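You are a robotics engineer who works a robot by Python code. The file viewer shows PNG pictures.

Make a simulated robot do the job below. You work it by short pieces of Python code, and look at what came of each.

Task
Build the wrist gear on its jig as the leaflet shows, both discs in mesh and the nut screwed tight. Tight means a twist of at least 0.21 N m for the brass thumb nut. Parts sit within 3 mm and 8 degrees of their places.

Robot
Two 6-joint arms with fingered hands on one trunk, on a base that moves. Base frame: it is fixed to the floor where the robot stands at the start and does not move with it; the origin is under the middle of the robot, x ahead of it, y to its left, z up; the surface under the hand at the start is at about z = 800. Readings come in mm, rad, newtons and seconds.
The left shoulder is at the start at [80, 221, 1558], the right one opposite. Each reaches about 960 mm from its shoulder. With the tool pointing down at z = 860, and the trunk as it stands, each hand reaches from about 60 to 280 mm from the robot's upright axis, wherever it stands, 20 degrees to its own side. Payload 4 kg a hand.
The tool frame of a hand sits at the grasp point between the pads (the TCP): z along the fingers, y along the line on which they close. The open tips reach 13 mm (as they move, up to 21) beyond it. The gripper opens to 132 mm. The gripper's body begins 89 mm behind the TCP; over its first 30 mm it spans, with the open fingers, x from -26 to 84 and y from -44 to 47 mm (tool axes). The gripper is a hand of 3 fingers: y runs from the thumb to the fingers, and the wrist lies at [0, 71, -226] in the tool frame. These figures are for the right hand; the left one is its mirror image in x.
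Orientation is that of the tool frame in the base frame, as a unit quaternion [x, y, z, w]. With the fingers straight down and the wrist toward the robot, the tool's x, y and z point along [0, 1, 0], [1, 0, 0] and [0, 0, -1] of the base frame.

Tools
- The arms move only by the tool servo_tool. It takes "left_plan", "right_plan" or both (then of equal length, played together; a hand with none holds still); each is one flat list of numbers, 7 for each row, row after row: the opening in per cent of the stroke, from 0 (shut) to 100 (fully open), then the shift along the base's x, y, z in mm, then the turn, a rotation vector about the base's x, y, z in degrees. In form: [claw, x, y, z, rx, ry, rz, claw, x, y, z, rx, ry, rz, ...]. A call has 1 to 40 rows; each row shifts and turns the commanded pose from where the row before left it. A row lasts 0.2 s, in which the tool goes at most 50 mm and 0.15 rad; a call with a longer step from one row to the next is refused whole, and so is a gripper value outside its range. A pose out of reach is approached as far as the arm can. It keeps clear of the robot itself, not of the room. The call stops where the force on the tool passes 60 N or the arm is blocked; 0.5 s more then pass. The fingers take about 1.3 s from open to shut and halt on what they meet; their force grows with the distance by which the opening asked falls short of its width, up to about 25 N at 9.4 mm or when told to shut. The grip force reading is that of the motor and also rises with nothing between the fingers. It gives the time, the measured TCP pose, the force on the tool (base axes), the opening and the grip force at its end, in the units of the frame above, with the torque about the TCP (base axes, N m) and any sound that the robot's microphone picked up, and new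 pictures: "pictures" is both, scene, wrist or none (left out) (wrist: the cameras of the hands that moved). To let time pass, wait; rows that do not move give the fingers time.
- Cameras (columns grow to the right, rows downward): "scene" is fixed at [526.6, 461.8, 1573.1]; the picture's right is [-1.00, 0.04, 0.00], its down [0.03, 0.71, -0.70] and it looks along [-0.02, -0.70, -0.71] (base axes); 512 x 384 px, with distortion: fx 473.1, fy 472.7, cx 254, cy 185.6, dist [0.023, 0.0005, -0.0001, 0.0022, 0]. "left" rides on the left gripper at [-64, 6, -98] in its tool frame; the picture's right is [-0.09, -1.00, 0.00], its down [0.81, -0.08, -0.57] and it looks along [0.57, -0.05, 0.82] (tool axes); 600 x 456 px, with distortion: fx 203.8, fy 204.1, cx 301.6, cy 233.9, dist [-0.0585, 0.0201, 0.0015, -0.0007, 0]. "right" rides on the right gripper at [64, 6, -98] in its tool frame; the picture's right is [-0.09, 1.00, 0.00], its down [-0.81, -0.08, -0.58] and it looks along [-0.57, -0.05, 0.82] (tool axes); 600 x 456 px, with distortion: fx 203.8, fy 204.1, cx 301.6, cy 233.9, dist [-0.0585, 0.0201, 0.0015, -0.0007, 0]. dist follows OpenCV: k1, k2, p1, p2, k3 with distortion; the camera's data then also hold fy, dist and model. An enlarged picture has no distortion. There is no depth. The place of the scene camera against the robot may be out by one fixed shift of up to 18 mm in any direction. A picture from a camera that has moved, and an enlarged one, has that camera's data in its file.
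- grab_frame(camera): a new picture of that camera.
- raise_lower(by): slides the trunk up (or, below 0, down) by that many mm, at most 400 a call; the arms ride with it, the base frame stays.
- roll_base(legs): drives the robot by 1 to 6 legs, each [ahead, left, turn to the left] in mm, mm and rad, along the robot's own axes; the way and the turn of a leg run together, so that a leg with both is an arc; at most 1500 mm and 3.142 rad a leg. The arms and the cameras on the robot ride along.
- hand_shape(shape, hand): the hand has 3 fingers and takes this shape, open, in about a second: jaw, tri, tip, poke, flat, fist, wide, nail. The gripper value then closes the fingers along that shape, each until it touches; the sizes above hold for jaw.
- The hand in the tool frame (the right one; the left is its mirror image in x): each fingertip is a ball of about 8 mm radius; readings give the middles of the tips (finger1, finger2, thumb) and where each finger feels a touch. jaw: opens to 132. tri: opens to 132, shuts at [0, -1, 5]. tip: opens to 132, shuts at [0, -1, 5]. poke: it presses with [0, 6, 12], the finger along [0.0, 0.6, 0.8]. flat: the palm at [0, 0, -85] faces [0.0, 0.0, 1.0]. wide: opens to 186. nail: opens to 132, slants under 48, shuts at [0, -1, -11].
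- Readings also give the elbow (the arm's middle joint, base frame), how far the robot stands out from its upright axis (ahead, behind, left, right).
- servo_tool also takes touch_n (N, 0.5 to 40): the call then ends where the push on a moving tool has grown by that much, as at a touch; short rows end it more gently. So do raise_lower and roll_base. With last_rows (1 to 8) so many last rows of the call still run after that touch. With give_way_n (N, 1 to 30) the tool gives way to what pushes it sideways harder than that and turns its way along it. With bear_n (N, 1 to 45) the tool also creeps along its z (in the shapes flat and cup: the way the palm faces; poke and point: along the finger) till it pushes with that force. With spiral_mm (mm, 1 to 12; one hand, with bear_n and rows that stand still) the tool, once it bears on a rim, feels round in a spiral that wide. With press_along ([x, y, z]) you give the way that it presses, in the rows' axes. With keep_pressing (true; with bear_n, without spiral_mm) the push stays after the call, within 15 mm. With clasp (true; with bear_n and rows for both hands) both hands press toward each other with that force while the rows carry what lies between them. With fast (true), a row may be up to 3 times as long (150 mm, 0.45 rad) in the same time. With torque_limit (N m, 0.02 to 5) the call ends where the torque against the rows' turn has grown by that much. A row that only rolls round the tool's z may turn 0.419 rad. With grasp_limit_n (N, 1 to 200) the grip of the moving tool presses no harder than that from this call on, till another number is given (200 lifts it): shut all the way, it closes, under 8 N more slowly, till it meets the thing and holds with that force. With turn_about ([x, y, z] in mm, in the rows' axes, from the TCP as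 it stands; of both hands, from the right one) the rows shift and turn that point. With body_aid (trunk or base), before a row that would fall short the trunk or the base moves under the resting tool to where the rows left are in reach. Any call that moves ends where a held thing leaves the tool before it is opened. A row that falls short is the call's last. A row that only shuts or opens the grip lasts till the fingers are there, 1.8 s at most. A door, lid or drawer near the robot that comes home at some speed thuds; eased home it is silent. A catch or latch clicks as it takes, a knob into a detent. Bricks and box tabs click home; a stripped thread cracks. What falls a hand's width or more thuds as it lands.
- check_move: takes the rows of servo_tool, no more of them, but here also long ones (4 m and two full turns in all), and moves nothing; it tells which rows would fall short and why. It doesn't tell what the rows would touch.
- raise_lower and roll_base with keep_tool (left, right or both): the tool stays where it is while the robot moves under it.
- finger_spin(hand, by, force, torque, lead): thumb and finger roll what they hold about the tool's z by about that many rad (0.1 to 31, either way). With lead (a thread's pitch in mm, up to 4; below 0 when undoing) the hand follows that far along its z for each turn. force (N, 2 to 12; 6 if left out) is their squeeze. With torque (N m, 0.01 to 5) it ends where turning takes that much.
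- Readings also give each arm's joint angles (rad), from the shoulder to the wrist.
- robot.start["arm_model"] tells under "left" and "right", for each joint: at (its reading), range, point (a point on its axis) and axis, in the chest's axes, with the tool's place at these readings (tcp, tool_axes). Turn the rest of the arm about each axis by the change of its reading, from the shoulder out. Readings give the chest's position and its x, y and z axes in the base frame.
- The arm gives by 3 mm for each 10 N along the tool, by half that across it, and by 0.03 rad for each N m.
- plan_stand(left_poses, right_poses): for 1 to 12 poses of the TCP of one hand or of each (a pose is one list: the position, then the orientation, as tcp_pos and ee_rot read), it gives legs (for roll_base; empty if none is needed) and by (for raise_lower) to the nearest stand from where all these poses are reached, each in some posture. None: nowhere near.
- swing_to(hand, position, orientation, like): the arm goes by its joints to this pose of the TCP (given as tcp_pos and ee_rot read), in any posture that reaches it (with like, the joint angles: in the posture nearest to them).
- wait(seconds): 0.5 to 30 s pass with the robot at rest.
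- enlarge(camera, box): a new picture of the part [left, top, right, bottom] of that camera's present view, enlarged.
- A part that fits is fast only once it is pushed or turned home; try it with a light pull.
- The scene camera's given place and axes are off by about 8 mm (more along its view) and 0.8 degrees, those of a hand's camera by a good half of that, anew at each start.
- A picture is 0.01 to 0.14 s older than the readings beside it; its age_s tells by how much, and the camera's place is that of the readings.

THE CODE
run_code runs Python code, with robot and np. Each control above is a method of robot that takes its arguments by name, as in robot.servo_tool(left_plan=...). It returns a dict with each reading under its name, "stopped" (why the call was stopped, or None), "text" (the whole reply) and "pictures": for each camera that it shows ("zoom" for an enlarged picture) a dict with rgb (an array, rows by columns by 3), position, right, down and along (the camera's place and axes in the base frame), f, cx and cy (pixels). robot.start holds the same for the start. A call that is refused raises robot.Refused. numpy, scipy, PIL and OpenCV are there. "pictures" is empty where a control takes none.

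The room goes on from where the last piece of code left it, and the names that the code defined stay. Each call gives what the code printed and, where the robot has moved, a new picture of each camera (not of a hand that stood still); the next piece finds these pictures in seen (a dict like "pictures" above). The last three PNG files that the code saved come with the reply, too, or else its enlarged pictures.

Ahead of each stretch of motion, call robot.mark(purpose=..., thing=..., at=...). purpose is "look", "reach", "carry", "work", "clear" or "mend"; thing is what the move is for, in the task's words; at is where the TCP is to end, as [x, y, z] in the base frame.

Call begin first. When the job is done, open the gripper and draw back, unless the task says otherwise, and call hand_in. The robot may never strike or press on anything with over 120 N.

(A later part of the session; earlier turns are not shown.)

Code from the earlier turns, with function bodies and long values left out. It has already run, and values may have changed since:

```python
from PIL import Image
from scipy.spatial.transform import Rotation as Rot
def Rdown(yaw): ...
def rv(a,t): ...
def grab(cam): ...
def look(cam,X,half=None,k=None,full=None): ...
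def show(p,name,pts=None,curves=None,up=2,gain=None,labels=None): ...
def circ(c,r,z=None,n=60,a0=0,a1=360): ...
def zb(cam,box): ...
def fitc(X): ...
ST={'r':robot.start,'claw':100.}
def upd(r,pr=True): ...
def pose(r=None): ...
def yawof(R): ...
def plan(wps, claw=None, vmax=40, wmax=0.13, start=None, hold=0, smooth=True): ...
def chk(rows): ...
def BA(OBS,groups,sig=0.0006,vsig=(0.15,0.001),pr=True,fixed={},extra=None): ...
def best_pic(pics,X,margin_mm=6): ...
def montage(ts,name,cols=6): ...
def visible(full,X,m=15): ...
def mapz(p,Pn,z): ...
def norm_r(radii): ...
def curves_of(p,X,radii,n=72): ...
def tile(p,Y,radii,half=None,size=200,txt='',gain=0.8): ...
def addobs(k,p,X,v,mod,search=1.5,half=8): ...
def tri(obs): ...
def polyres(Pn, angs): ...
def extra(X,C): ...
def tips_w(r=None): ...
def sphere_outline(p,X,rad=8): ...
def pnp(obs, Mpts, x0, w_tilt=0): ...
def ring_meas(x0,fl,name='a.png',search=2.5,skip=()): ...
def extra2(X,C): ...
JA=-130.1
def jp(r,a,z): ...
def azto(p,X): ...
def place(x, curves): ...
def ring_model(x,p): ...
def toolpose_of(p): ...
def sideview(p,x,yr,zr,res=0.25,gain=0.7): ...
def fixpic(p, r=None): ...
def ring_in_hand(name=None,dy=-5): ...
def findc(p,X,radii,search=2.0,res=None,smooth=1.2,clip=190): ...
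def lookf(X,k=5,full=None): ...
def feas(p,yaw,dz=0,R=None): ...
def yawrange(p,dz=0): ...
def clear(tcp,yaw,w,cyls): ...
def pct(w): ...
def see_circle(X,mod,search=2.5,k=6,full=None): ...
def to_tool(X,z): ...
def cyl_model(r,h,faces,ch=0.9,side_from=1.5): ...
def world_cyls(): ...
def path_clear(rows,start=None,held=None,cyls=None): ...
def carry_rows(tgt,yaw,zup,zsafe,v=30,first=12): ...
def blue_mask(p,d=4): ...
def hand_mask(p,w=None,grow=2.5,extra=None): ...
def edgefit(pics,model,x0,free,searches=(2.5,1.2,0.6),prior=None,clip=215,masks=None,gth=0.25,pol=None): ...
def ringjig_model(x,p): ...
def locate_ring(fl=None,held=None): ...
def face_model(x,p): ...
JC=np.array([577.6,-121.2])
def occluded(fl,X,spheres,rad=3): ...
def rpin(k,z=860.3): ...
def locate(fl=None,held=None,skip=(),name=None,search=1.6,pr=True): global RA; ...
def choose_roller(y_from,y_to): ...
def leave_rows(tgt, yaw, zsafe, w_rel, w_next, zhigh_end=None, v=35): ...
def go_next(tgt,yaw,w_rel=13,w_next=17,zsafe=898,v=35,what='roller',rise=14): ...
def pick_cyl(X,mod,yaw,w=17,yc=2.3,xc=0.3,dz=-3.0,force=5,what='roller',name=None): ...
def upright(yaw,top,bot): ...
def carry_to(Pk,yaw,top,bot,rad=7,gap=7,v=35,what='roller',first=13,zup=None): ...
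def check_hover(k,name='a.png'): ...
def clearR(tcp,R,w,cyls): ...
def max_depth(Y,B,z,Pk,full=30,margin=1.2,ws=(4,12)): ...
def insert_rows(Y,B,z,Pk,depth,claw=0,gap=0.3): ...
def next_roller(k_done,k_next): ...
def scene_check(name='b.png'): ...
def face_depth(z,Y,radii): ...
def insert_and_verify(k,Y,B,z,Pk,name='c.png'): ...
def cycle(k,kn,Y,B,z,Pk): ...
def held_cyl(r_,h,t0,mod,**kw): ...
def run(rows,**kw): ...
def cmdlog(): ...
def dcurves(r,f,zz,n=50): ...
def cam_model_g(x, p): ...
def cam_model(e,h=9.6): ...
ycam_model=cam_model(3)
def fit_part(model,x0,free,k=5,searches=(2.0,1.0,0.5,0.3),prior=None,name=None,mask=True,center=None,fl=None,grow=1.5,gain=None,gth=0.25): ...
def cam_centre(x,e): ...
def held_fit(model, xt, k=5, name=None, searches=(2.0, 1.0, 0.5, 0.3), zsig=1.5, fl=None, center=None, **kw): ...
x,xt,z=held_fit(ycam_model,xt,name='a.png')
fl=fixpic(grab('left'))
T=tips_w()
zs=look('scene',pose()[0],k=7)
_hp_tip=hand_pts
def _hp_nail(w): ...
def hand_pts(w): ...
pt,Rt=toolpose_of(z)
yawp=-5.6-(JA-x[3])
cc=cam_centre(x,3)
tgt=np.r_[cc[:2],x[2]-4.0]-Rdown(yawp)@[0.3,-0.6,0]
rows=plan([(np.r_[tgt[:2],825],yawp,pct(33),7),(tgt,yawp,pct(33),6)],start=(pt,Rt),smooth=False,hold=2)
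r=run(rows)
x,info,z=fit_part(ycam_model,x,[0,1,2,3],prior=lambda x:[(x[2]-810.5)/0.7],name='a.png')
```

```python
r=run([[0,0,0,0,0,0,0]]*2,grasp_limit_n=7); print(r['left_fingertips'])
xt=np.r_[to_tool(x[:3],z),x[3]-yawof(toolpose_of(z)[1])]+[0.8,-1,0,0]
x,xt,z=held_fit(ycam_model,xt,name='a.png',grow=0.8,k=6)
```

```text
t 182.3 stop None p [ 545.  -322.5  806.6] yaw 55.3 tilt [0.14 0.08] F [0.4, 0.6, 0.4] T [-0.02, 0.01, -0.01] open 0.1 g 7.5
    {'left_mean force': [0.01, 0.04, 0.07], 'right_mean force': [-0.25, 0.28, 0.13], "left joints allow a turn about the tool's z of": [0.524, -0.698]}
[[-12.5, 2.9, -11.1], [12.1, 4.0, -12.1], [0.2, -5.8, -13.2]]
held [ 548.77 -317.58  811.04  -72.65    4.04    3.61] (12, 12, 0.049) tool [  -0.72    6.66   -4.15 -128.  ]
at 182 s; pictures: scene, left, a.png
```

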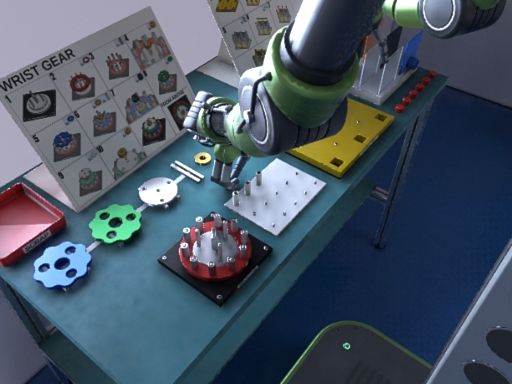

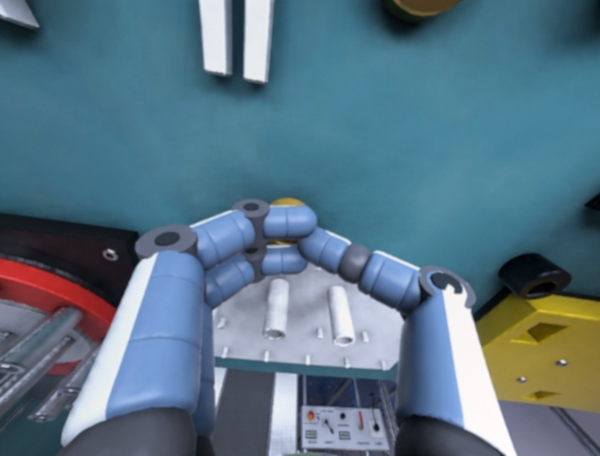

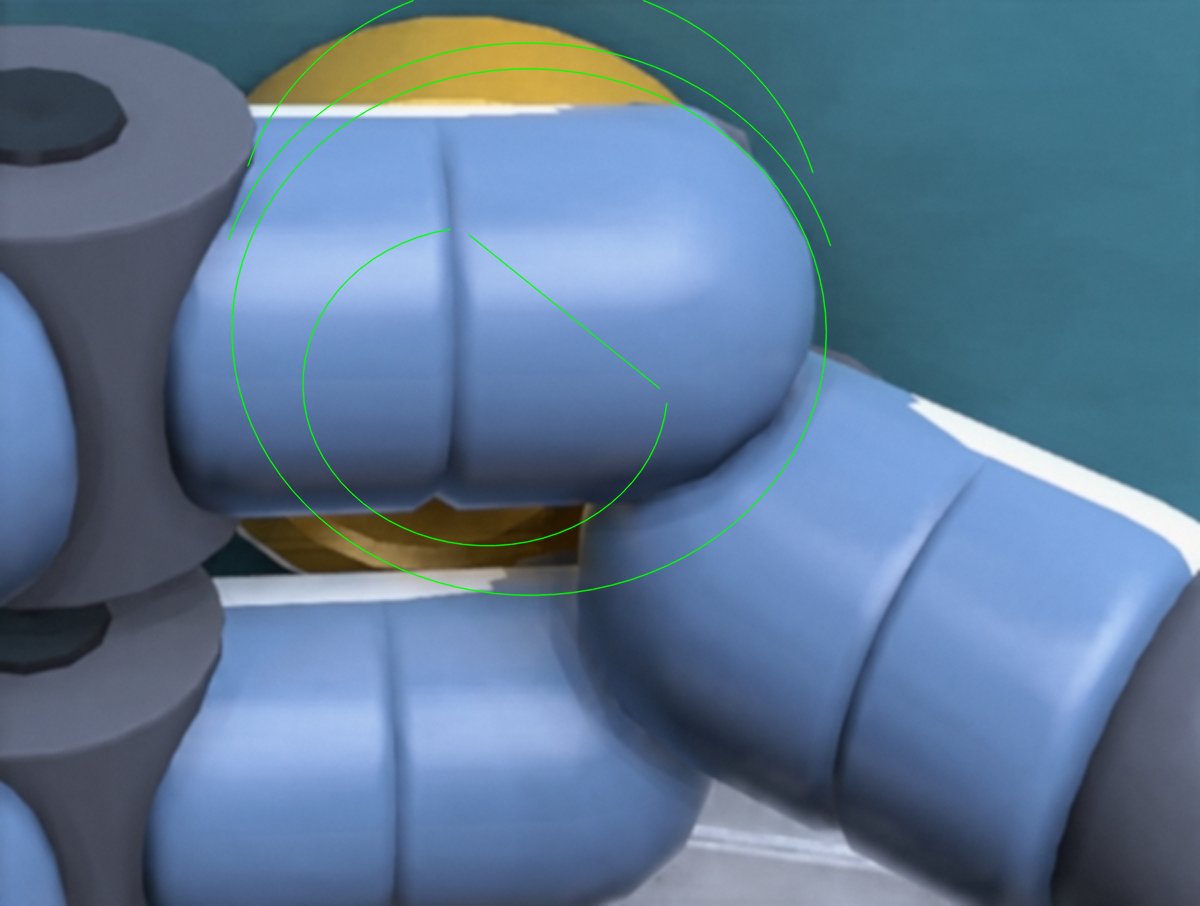

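```python
def Rtilt(yaw,t): return Rdown(yaw)@rv([1,0,0],np.radians(t))   # t>0: finger side down
print(Rtilt(0,4)@[0,10,0])
cy=[q for q in world_cyls() if np.linalg.norm(np.array(q[:2])-JC)>5]
for yaw in list(range(-10,45,5)):
    R=Rtilt(yaw,4); cc=jp(3,0,0)
    for zb0 in np.arange(831,900,1.):
        tcp=np.r_[cc[:2],zb0]-R@[0,-0.6,4.0]
        if min(clearR(tcp,R,w,cy) for w in (11,18))>1.0: break
    print(yaw,'cam bottom',zb0,'margins',[round(float(feas(np.r_[JC,zz],yaw,R=R)[1]),2) for zz in (870,902)],'pick',round(float(feas((550,-315,805),0,R=Rtilt(yaw+61,4))[1]),2))
r=run([[pct(36),0,0,0,0,0,0]]); print(r['left_fingertips'])
x,info,z=fit_part(ycam_model,[549.5,-312.5,810.8,-68,0,0],[0,1,2,3],searches=(4,2,1,0.5,0.3),prior=lambda x:[(x[2]-810.8)/0.5],name='a.png',grow=0.8); print(x,info,'centre in tool',to_tool(cam_centre(x,3),z))
```

```text
[ 9.98  0.   -0.7 ]
-10 cam bottom 868.0 margins [0.05, -0.04] pick 0.69
-5 cam bottom 865.0 margins [0.08, -0.01] pick 0.73
0 cam bottom 868.0 margins [0.11, 0.02] pick 0.77
5 cam bottom 870.0 margins [0.14, 0.06] pick 0.8
10 cam bottom 871.0 margins [0.18, 0.1] pick 0.83
15 cam bottom 872.0 margins [0.22, 0.14] pick 0.86
20 cam bottom 872.0 margins [0.26, 0.19] pick 0.88
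25 cam bottom 873.0 margins [0.31, 0.24] pick 0.89
30 cam bottom 872.0 margins [0.36, 0.29] pick 0.73
35 cam bottom 871.0 margins [0.41, 0.34] pick 0.52
40 cam bottom 869.0 margins [0.47, 0.4] pick 0.28
t 183.3 stop None p [ 545.  -322.5  806.6] yaw 55.3 tilt [0.14 0.08] F [0.5, -0.3, -0.3] T [0.0, 0.0, 0.02] open 35.8 g 0.1
    {'left_mean force': [-0.19, -0.13, 0.05], 'right_mean force': [0.21, 0.14, 0.47], "left joints allow a turn about the tool's z of": [0.524, -0.698]}
[[-11.7, 25.7, -11.4], [11.7, 26.2, -10.9], [-0.5, -27.4, -12.2]]
[ 548.56 -313.94  811.09  -68.33    0.      0.  ] (163, 166, 0.049) centre in tool [-0.94  7.91 -4.21]
at 183 s; pictures: scene, left, a.png
```

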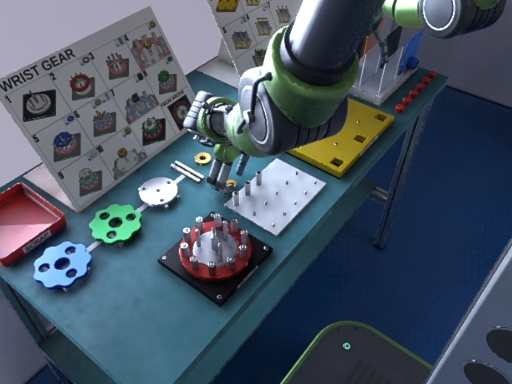

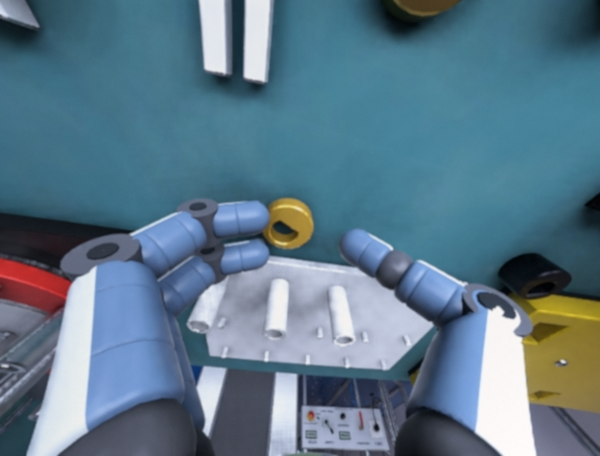

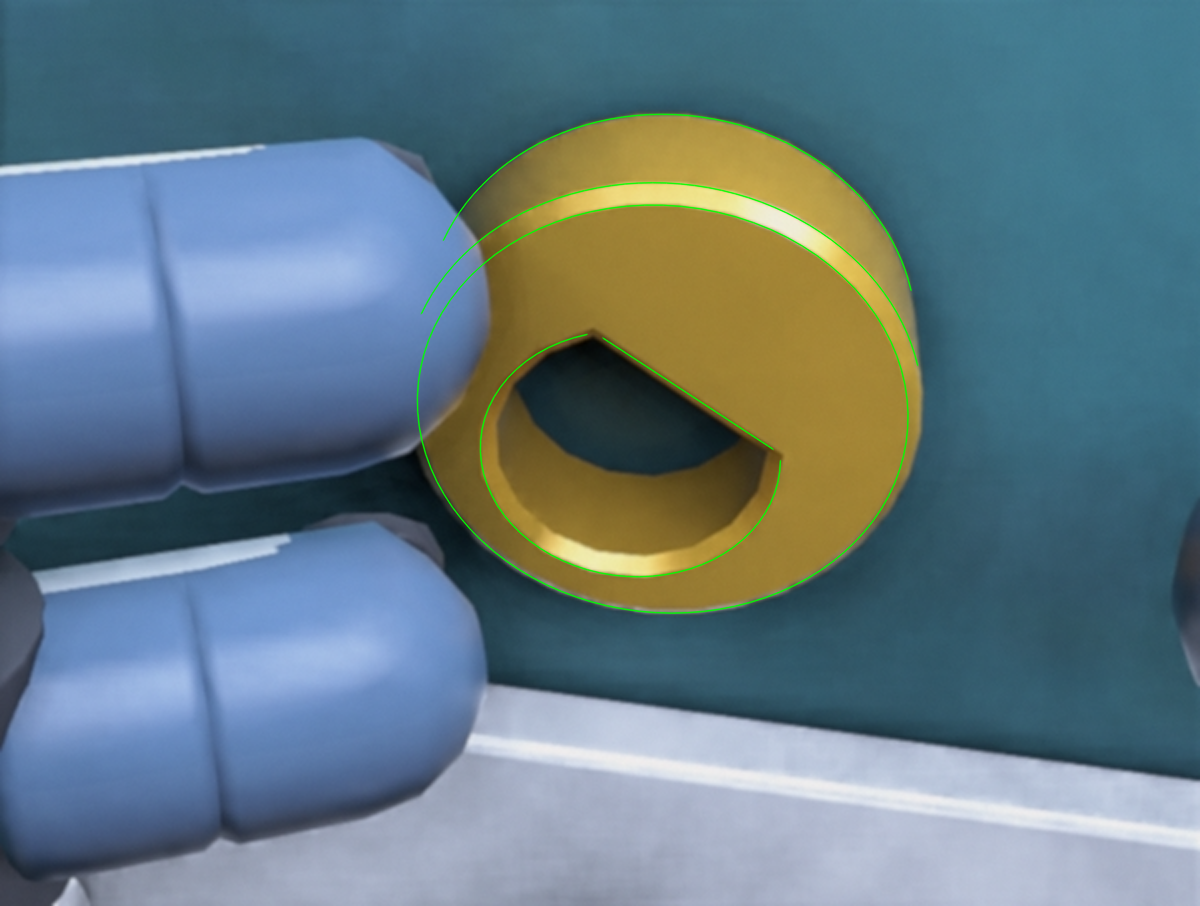

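```python
pt,Rt=toolpose_of(z); yawp=-5.2-(JA-x[3]); cc=cam_centre(x,3); R1=Rtilt(yawp,5)
tgt=cc-R1@[0.3,-0.3,-5.7]
robot.mark(purpose='mend',thing='yellow cam',at=[float(v) for v in tgt])
rows=plan([(tgt+[0,0,1.2],R1,pct(33),4),(tgt,R1,pct(33),4)],start=(pt,Rt),smooth=False,hold=2,wmax=0.05)
r=run(rows)
x,info,z=fit_part(ycam_model,x,[0,1,2,3],prior=lambda x:[(x[2]-811)/0.7],grow=0.8); print(x,info,'centre in tool',to_tool(cam_centre(x,3),z))
```

```text
t 184.4 stop None p [ 550.7 -316.4  804.1] yaw 56.6 tilt [-2.81 -4.18] F [0.7, 0.2, 0.7] T [0.01, -0.01, 0.03] open 32.5 g 0.1
    {'left_mean force': [0.1, -0.3, -0.17], 'right_mean force': [0.01, -0.41, -0.01], "left joints allow a turn about the tool's z of": [0.698, -0.698]}
[ 549.09 -313.81  810.81  -68.06    0.      0.  ] (188, 189, 0.056) centre in tool [ 0.96 -0.45 -6.81]
at 184 s; pictures: scene, left, 752_zoom.png
```

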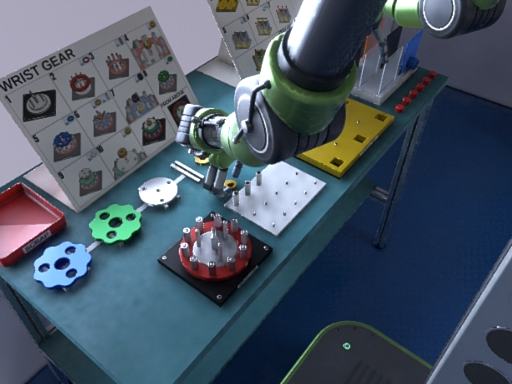

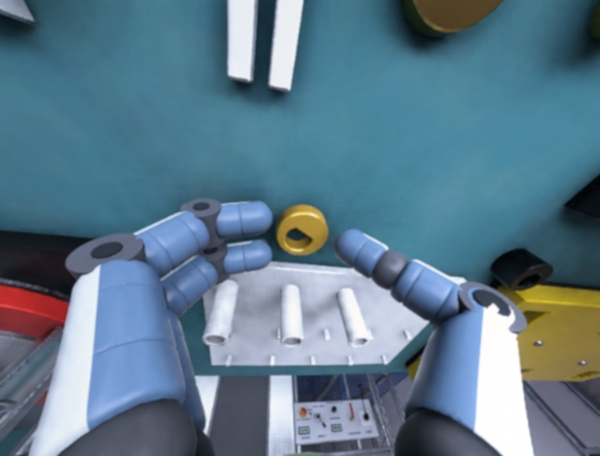

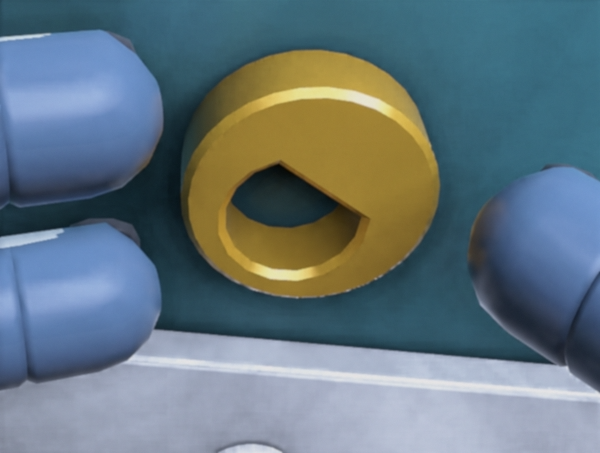

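```python
r=run([[pct(3),0,0,0,0,0,0]]*2,grasp_limit_n=7); print(r['left_fingertips'])
xt=np.r_[to_tool(x[:3],z),x[3]-yawof(toolpose_of(z)[1])]
x,xt,z=held_fit(ycam_model,xt,name='a.png',grow=0.5,k=6,zsig=0.5)
```

```text
t 185.8 stop None p [ 550.7 -316.3  804.1] yaw 56.7 tilt [-2.84 -4.29] F [0.7, 0.0, 0.8] T [-0.01, 0.02, 0.01] open 15.8 g 7.6
    {'left_mean force': [0.2, -0.34, 0.3], 'left_touch': [[-7.6, 11.0, -2.5], [6.9, 11.7, -3.3], [1.1, -14.5, -1.8]], 'right_mean force': [-0.03, 0.23, -0.22], "left joints allow a turn about the tool's z of": [0.698, -0.698]}
[[-12.0, 16.2, -10.8], [11.8, 15.6, -10.9], [-0.1, -17.1, -12.5]]
held [ 548.11 -315.56  810.75  -66.13    0.6    -0.73] (139, 142, 0.068) tool [   3.16   -0.82   -6.71 -122.83]
at 186 s; pictures: scene, left, a.png
```

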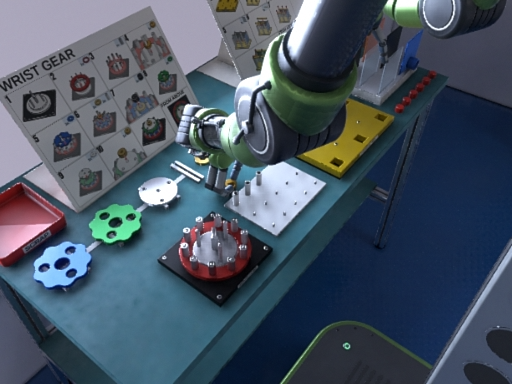

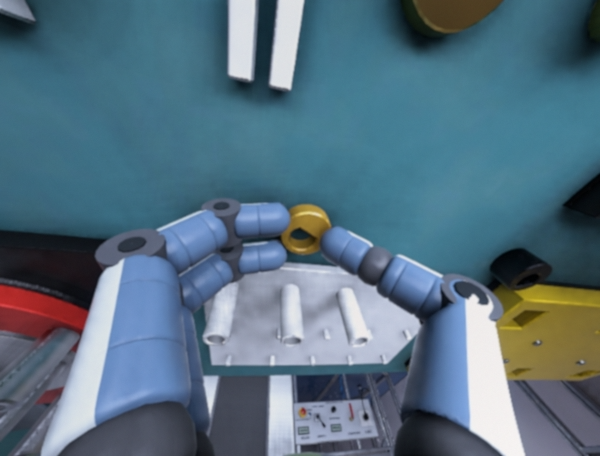

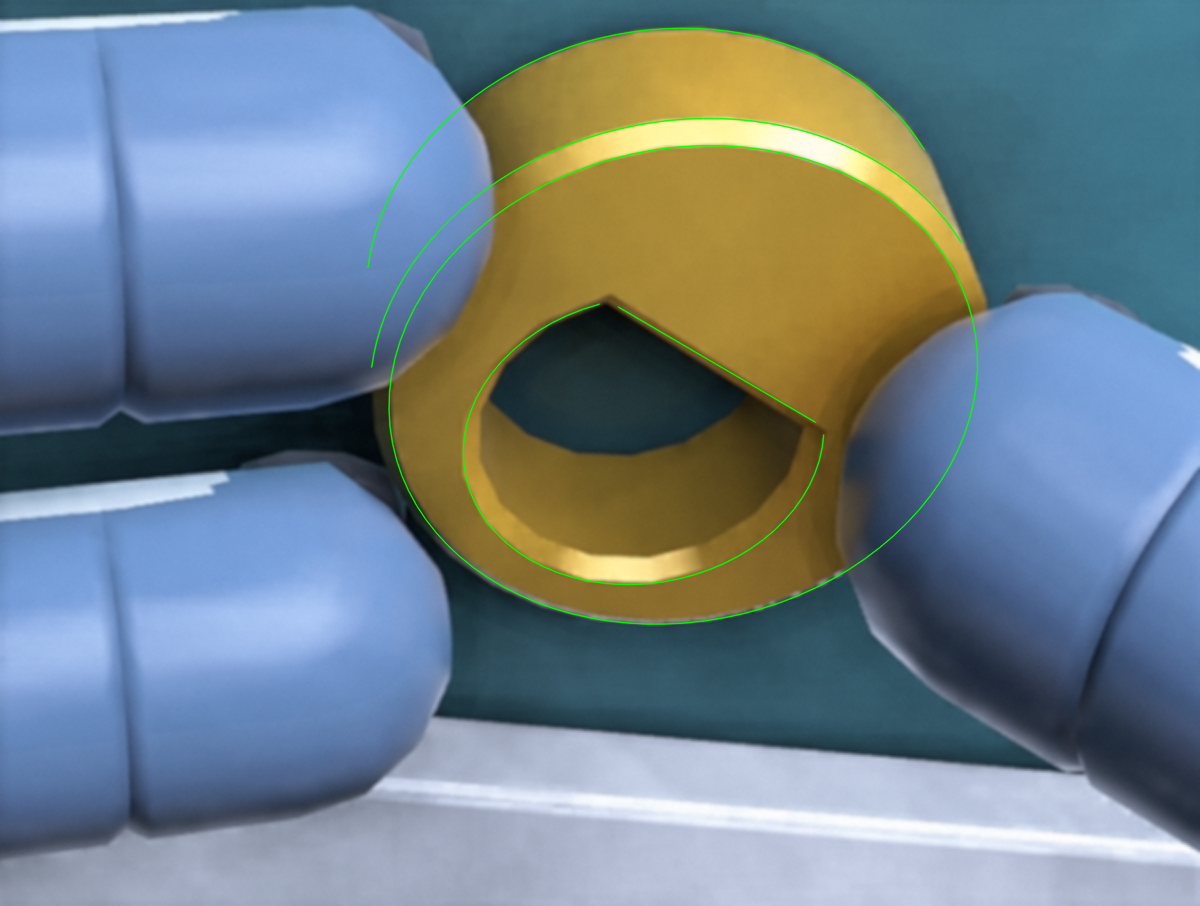

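```python
robot.mark(purpose='carry',thing='yellow cam',at=[551,-316,820])
c=pct(3); r=run([[c,0,0,8,0,0,0],[c,0,0,8,0,0,0],[c,0,0,0,0,0,0],[c,0,0,0,0,0,0]]); print(r['left_fingertips'])
x,xt,z=held_fit(ycam_model,xt,name='a.png',grow=0.5,k=6,zsig=0.7)
```

```text
t 186.8 stop None p [ 551.6 -316.1  821.9] yaw 56.5 tilt [-2.92 -4.14] F [-0.4, 0.5, -0.3] T [-0.01, -0.03, -0.02] open 15.8 g 6.7
    {'left_mean force': [0.08, 0.37, 0.25], 'left_touch': [[-6.6, 11.4, -3.4], [6.4, 11.2, -2.9], [0.7, -16.1, -2.2]], 'right_mean force': [-0.16, 0.11, -0.06], "left joints allow a turn about the tool's z of": [0.873, -0.698]}
[[-12.0, 16.2, -10.8], [11.8, 15.6, -10.9], [-0.1, -17.1, -12.5]]
held [ 548.3  -314.68  828.39  -65.71    0.26   -0.79] (155, 155, 0.056) tool [   3.29   -0.8    -6.5  -122.32]
at 187 s; pictures: scene, left, a.png
```

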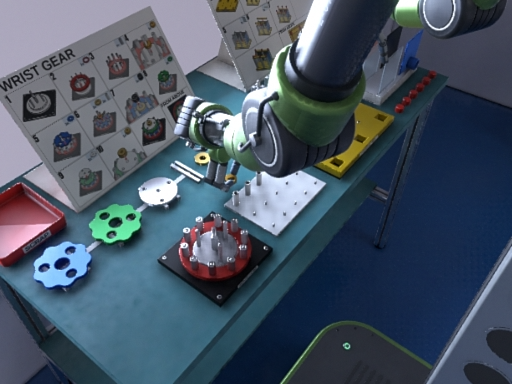

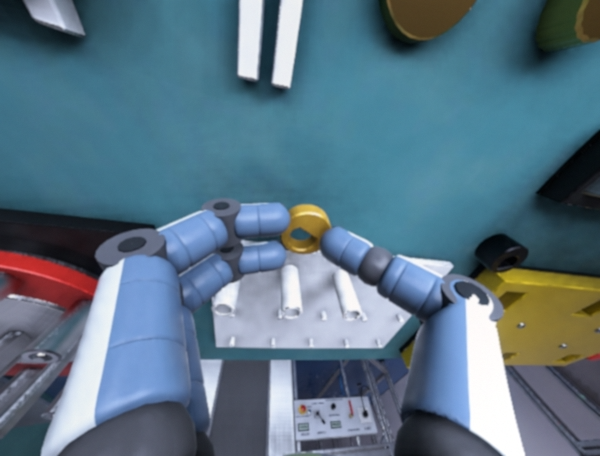

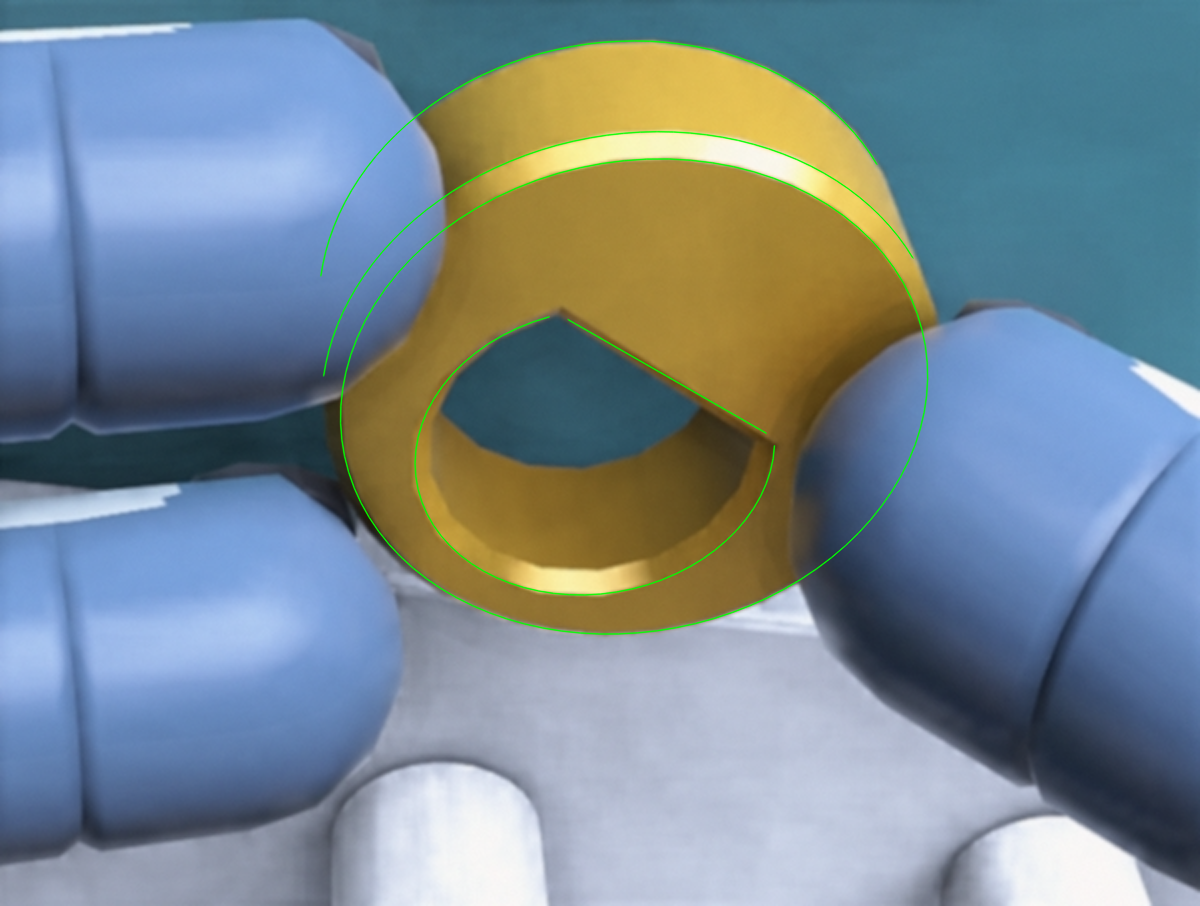

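```python
fl=grab('left'); sc=grab('scene')
show(fl,'a.png'); show(sc,'b.png')
```

```text
at 187 s; pictures: a.png, b.png
```

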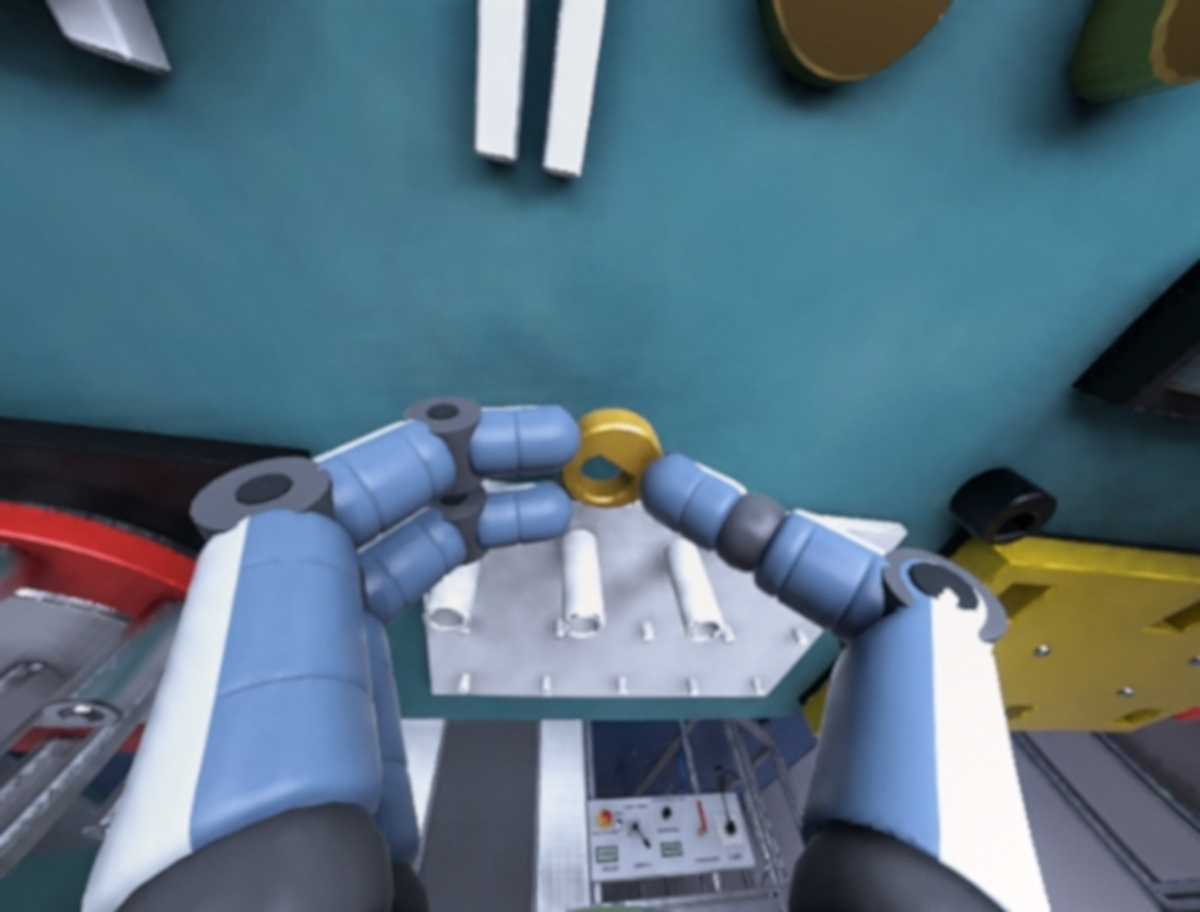

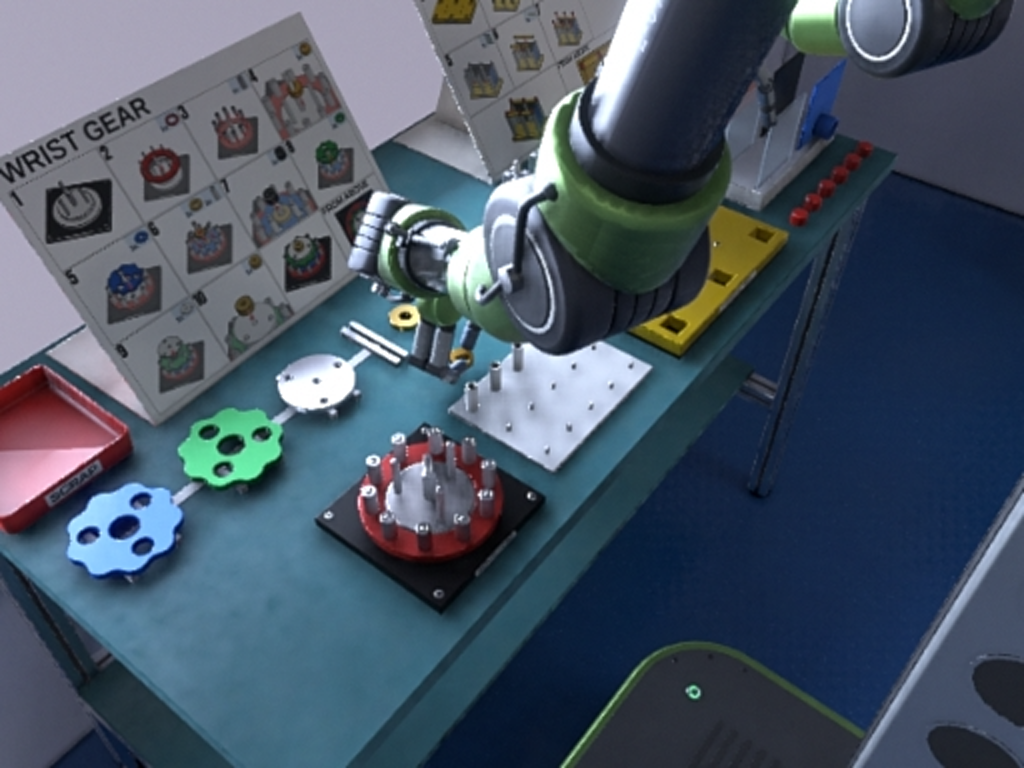

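```python
np.set_printoptions(precision=2,suppress=True,linewidth=160)
def path_clear2(rows,start=None,held=None,cyls=None,w=None):
    p,R=start or pose(); cy=np.array(cyls or world_cyls()); out=[]; w0=ST['r']['left_opening'] if w is None else w
    for row in rows:
        w1=max(row[0]*1.319,4)
        for s in range(1,5):
            p=p+np.array(row[1:4])/4; R=Rot.from_rotvec(np.array(row[4:7])/4,degrees=True).as_matrix()@R
            ww=w0 if held is not None else w0+(w1-w0)*s/4
            c=clearR(p,R,ww,cy)
            if held is not None:
                b=p+R@np.array(held[:3]); dr=np.linalg.norm(cy[:,:2]-b[:2],axis=1)-cy[:,3]-held[3]; dz=b[2]-cy[:,2]
                c=min(c,np.where(dz>0,np.hypot(np.maximum(dr,0),dz),dr).min())
            out.append(c)
        if held is None: w0=w1
    return np.array(out).reshape(-1,4).min(1).round(0)
x,xt,z=held_fit(ycam_model,xt,name='a.png')
for zc in (906,900,890,880,874):
    for yw in (10,5,0,-4,-8):
        R1=Rtilt(yw,5); tg=np.r_[JC,zc]-R1@xt[:3]; q,m=feas(tg,yw,0,R1); print(zc,yw,tg,'%.3f'%m,q, 'clear %.1f'%clearR(tg,R1,15.8,[c for c in world_cyls()]))
```

```text
held [ 548.25 -314.7   828.33  -65.14    0.26   -0.87] (140, 140, 0.055) tool [   3.32   -0.84   -6.44 -121.75]
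906 10 [ 578.45 -124.42  899.51] 0.099 [-0.01 -0.06  0.    1.48  0.62 -1.91  0.96] clear 12.9
906 5 [ 578.17 -124.48  899.51] 0.059 [-0.02 -0.05  0.    1.47  0.59 -1.95  0.89] clear 12.9
906 0 [ 577.88 -124.52  899.51] 0.021 [-0.04 -0.03  0.    1.45  0.56 -1.99  0.83] clear 12.9
906 -4 [ 577.65 -124.53  899.51] -0.006 [-0.05 -0.02  0.    1.44  0.52 -2.01  0.78] clear 12.9
906 -8 [ 577.41 -124.53  899.51] -0.033 [-0.07 -0.01  0.    1.43  0.49 -2.04  0.72] clear 13.0
900 10 [ 578.45 -124.42  893.51] 0.114 [-0.01 -0.06  0.    1.46  0.62 -1.89  0.95] clear 10.2
900 5 [ 578.17 -124.48  893.51] 0.074 [-0.02 -0.04  0.    1.44  0.59 -1.93  0.88] clear 10.2
900 0 [ 577.88 -124.52  893.51] 0.037 [-0.04 -0.03  0.    1.43  0.55 -1.97  0.82] clear 10.2
900 -4 [ 577.65 -124.53  893.51] 0.010 [-0.05 -0.02  0.    1.42  0.52 -2.    0.77] clear 10.3
900 -8 [ 577.41 -124.53  893.51] -0.016 [-0.07 -0.01  0.    1.41  0.49 -2.02  0.71] clear 10.3
890 10 [ 578.45 -124.42  883.51] 0.139 [-0.01 -0.05  0.    1.42  0.61 -1.87  0.93] clear 4.3
890 5 [ 578.17 -124.48  883.51] 0.100 [-0.02 -0.03  0.    1.4   0.58 -1.91  0.87] clear 4.3
890 0 [ 577.88 -124.52  883.51] 0.064 [-0.04 -0.02  0.    1.39  0.54 -1.94  0.8 ] clear 4.2
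890 -4 [ 577.65 -124.53  883.51] 0.037 [-0.05 -0.01  0.    1.38  0.51 -1.97  0.75] clear 4.2
890 -8 [ 577.41 -124.53  883.51] 0.012 [-0.07  0.    0.    1.37  0.48 -2.    0.7 ] clear 4.2
880 10 [ 578.45 -124.42  873.51] 0.164 [-0.01 -0.04  0.    1.38  0.61 -1.84  0.91] clear -0.3
880 5 [ 578.17 -124.48  873.51] 0.126 [-0.02 -0.03  0.    1.36  0.57 -1.88  0.85] clear 0.9
880 0 [ 577.88 -124.52  873.51] 0.091 [-0.04 -0.01  0.    1.35  0.54 -1.92  0.78] clear 2.5
880 -4 [ 577.65 -124.53  873.51] 0.064 [-0.05  0.    0.    1.34  0.51 -1.94  0.73] clear 3.2
880 -8 [ 577.41 -124.53  873.51] 0.040 [-0.07  0.01  0.    1.32  0.47 -1.97  0.68] clear 2.4
874 10 [ 578.45 -124.42  867.51] 0.180 [-0.01 -0.04  0.    1.36  0.61 -1.83  0.9 ] clear -5.2
874 5 [ 578.17 -124.48  867.51] 0.142 [-0.02 -0.02  0.    1.34  0.57 -1.86  0.84] clear -3.5
874 0 [ 577.88 -124.52  867.51] 0.107 [-0.04 -0.    0.    1.32  0.53 -1.9   0.77] clear -1.4
874 -4 [ 577.65 -124.53  867.51] 0.081 [-0.05  0.01  0.    1.31  0.5  -1.93  0.72] clear 0.1
874 -8 [ 577.41 -124.53  867.51] 0.057 [-0.07  0.02  0.    1.3   0.47 -1.95  0.67] clear -1.7
at 187 s; pictures: a.png
```

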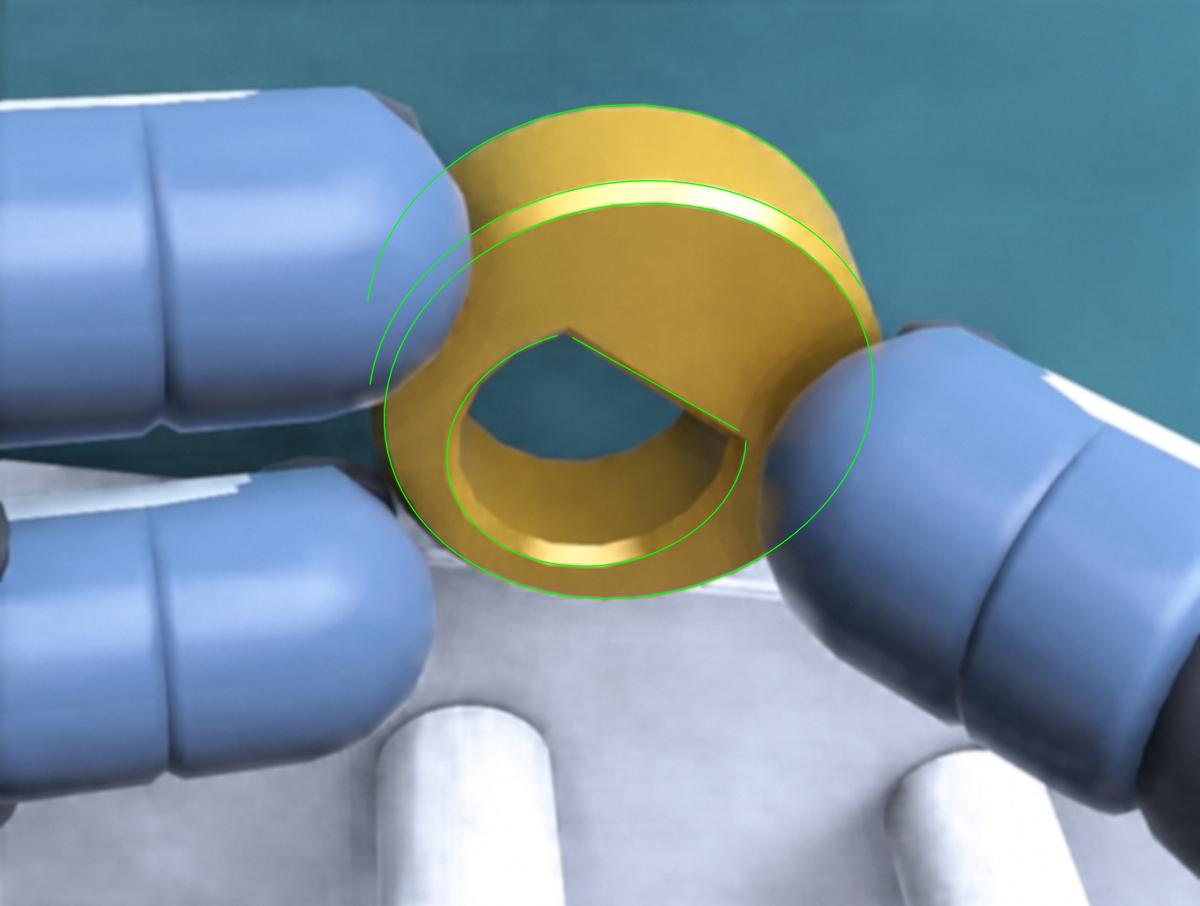

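```python
p,R=pose(); R1=Rtilt(7,5); off=-1.3*np.array([np.cos(np.radians(JA)),np.sin(np.radians(JA))])
tg=np.r_[JC+off,906]-R1@xt[:3]
d=np.r_[tg[:2]-p[:2],0]; L=np.linalg.norm(d); u=d/L
rows=plan([(p+[1,4,22],Rtilt(55,5),None,22),(np.r_[(p+u*45)[:2],880],Rtilt(45,5),None,35),(np.r_[(p+u*115)[:2],903],Rtilt(22,5),None,35),(np.r_[(tg-u*12)[:2],903],R1,None,30),(tg,R1,None,10)],hold=2)
print(len(rows),path_clear2(rows,held=(0,0,3.5,14)))
chk(rows)
```

```text
13 [18. 19. 21. 31. 41. 38. 37. 22.  9.  6.  5.  5.  5.]
every row is in reach
left fingertips at the last pose, as now bent (base frame): [[596.0, -134.0, 908.0], [593.0, -110.0, 908.0], [562.0, -126.0, 912.0]]
at 187 s; pictures: scene
```

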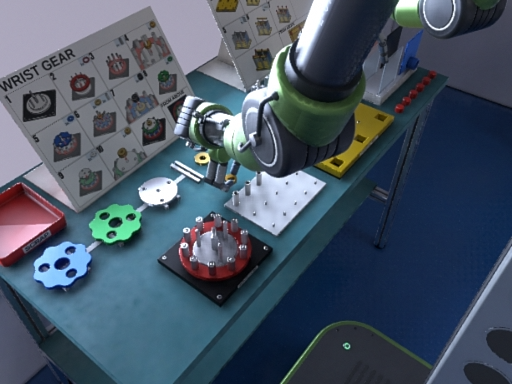

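```python
robot.mark(purpose='carry',thing='yellow cam',at=[float(v) for v in tg-[0,0,30]])
r=run(rows)
fl=fixpic(grab('left'))
x,xt,z=held_fit(ycam_model,xt,name='a.png',fl=fl)
o=locate(fl,held=np.array([[0,0,-2,15.]]),name='b.png')
z2=lookf(np.r_[JC,875],k=4,full=fl); show(z2,'c.png',curves=[circ(np.r_[JC,890.85]+o,3.2),circ(np.r_[JC,868]+o,6.5),circ(np.r_[JC,831.3]+o,6.5)])
```

```text
t 189.4 stop None p [ 577.8 -122.4  900. ] yaw 7.5 tilt [-4.82 -0.8 ] F [-0.7, -0.3, -0.2] T [0.0, -0.03, 0.0] open 15.8 g 7.3
    {'left_mean force': [-0.36, 0.2, -0.26], 'left_touch': [[-7.4, 10.6, -2.0], [7.0, 10.7, -2.9], [-0.3, -14.8, -1.5]], 'right_mean force': [0.02, -0.17, -0.2], "left joints allow a turn about the tool's z of": [0.175, -1.92]}
held [ 576.45 -120.37  906.41 -114.71   -0.73   -1.03] (121, 123, 0.058) tool [   3.25   -0.79   -6.46 -122.1 ]
locate off [-0.17  1.42  0.  ] RA 49.93 n 9 res [0.2 0.3 0.3 0.1 0.3 0.2 0.2 0.1 0.4]
at 189 s; pictures: scene, left, a.png, b.png, c.png
```

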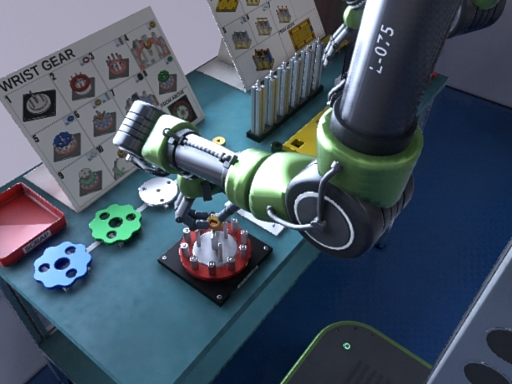

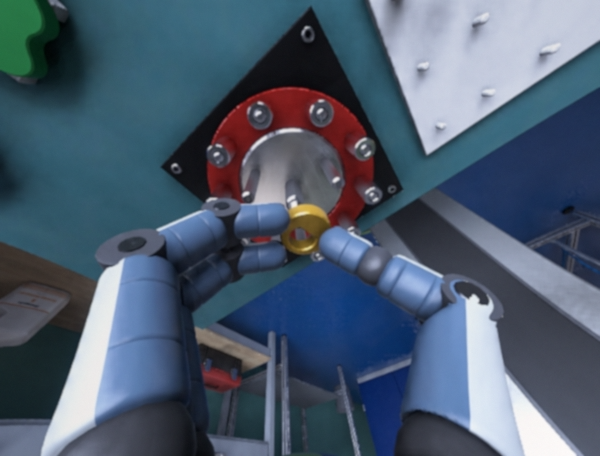

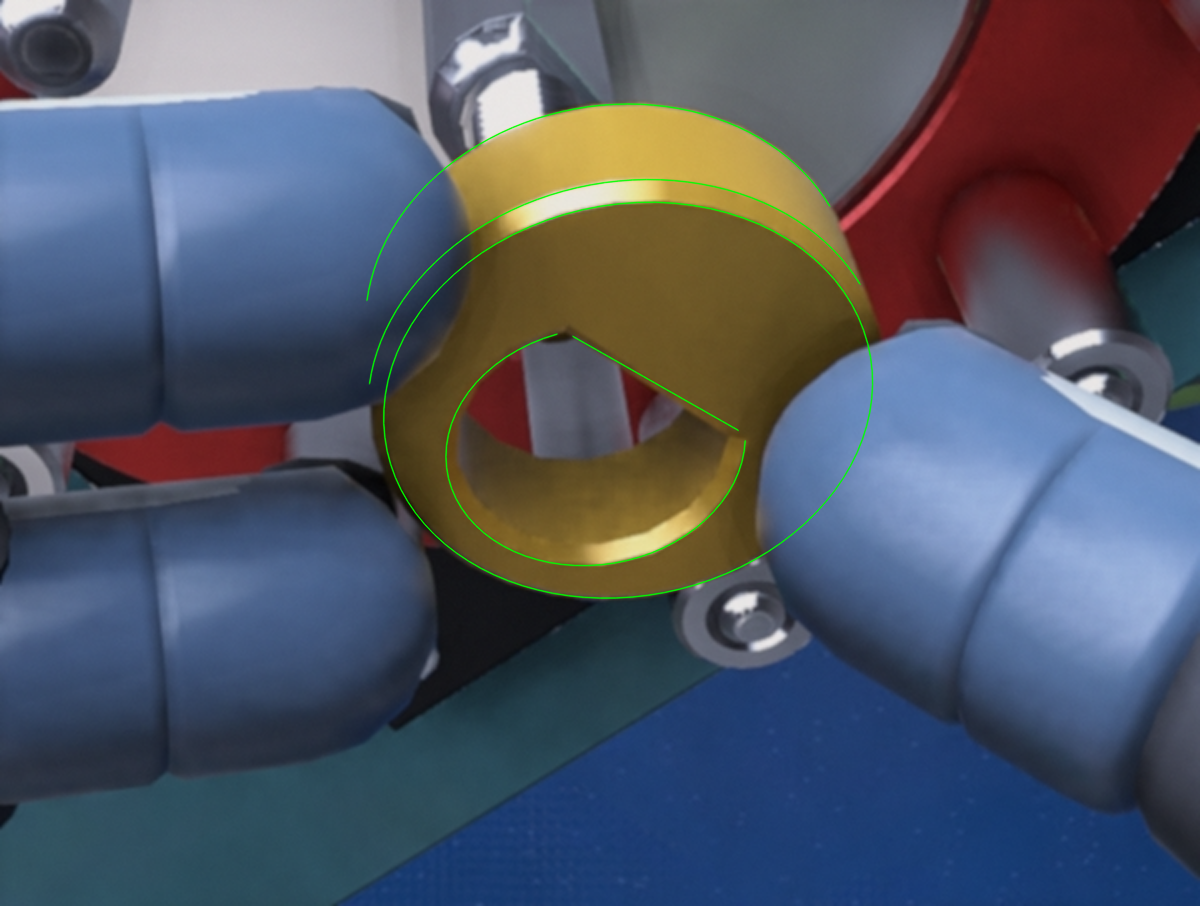

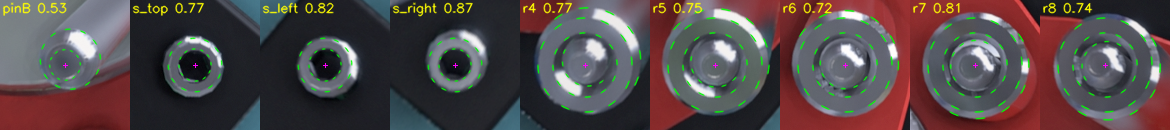

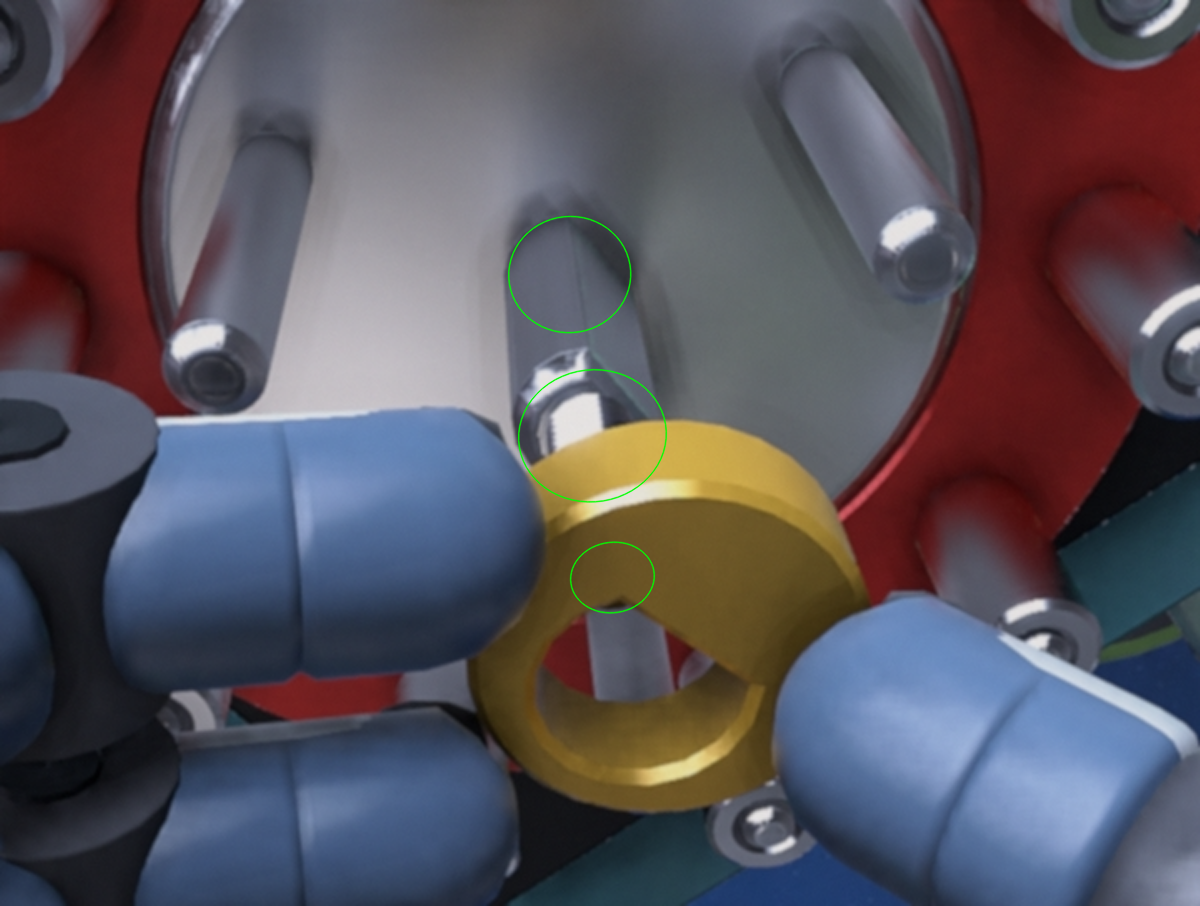

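```python
pt,Rt=toolpose_of(fl); S0=JC+o[:2]+[0.25,0]
nv=lambda a: np.array([np.cos(np.radians(a)),np.sin(np.radians(a))])
# level the cam as well
Rlev=Rot.from_rotvec([-x[4]*0.7,-x[5]*0.7,0],degrees=True).as_matrix()
def camway(zt,head,offn,Rl=Rlev):
    R1=rv([0,0,1],np.radians(head-x[3]))@Rl@Rt; return np.r_[S0+offn*nv(head),zt]-R1@xt[:3],R1
w1=camway(902.5,-115.5,1.3); w2=camway(895,-120,1.3); w3=camway(881,-129.5,1.1)
rows=plan([(*w1,None,4),(*w2,None,5),(*w3,None,5)],start=(pt,Rt),hold=2,smooth=False)
print(rows, path_clear2(rows,start=(pt,Rt),held=(0,0,-30,1)))
robot.mark(purpose='carry',thing='yellow cam',at=[float(v) for v in w3[0]-[0,0,7]])
r=run(rows,touch_n=4)
fl=fixpic(grab('left'))
x,xt,z=held_fit(ycam_model,xt,name='a.png',fl=fl)
o=locate(fl,held=np.array([[0,0,-2,15.]]),name='b.png')
z2=lookf(np.r_[JC,865],k=4,full=fl); show(z2,'c.png',curves=[circ(np.r_[JC,890.85]+o,3.2),circ(np.r_[JC,866]+o,6.5),circ(np.r_[JC,831.3]+o,6.5)])
```

```text
[[ 2.27  0.48 -0.47 -3.48  0.46  0.63 -0.7 ]
 [ 2.27 -0.11 -0.06 -4.29  0.06  0.09 -2.39]
 [ 2.27 -0.2   0.02 -4.42 -0.    0.   -2.71]
 [ 2.27 -0.18  0.09 -4.42 -0.    0.   -3.  ]
 [ 2.27 -0.18  0.09 -4.42 -0.    0.   -3.  ]
 [ 2.27 -0.18  0.09 -4.42 -0.    0.   -3.  ]
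 [ 2.27  0.    0.    0.    0.    0.    0.  ]
 [ 2.27  0.    0.    0.    0.    0.    0.  ]] [11.  9.  7.  5.  4.  4.  4.  4.]
t 191.3 stop None p [ 576.7 -125.   874.5] yaw -7.6 tilt [-5.82  1.44] F [-0.3, 0.4, -0.9] T [-0.02, 0.02, 0.01] open 15.8 g 6.6
    {'left_mean force': [-0.32, 0.18, -0.43], 'left_touch': [[-7.2, 10.8, -3.0], [6.9, 11.5, -3.3], [0.5, -15.0, -2.8]], 'right_mean force': [0.16, -0.18, -0.2], "left joints allow a turn about the tool's z of": [0.0, -2.269]}
held [ 576.28 -122.11  881.13 -129.69    0.21   -0.04] (123, 125, 0.052) tool [   3.35   -0.82   -6.29 -122.12]
locate off [-0.85  0.78  0.1 ] RA 49.73 n 13 res [0.2 0.2 0.2 0.1 0.1 0.4 0.4 0.6 0.4 0.1 0.2 0.1 0.5]
at 191 s; pictures: scene, left, a.png, b.png, c.png
```

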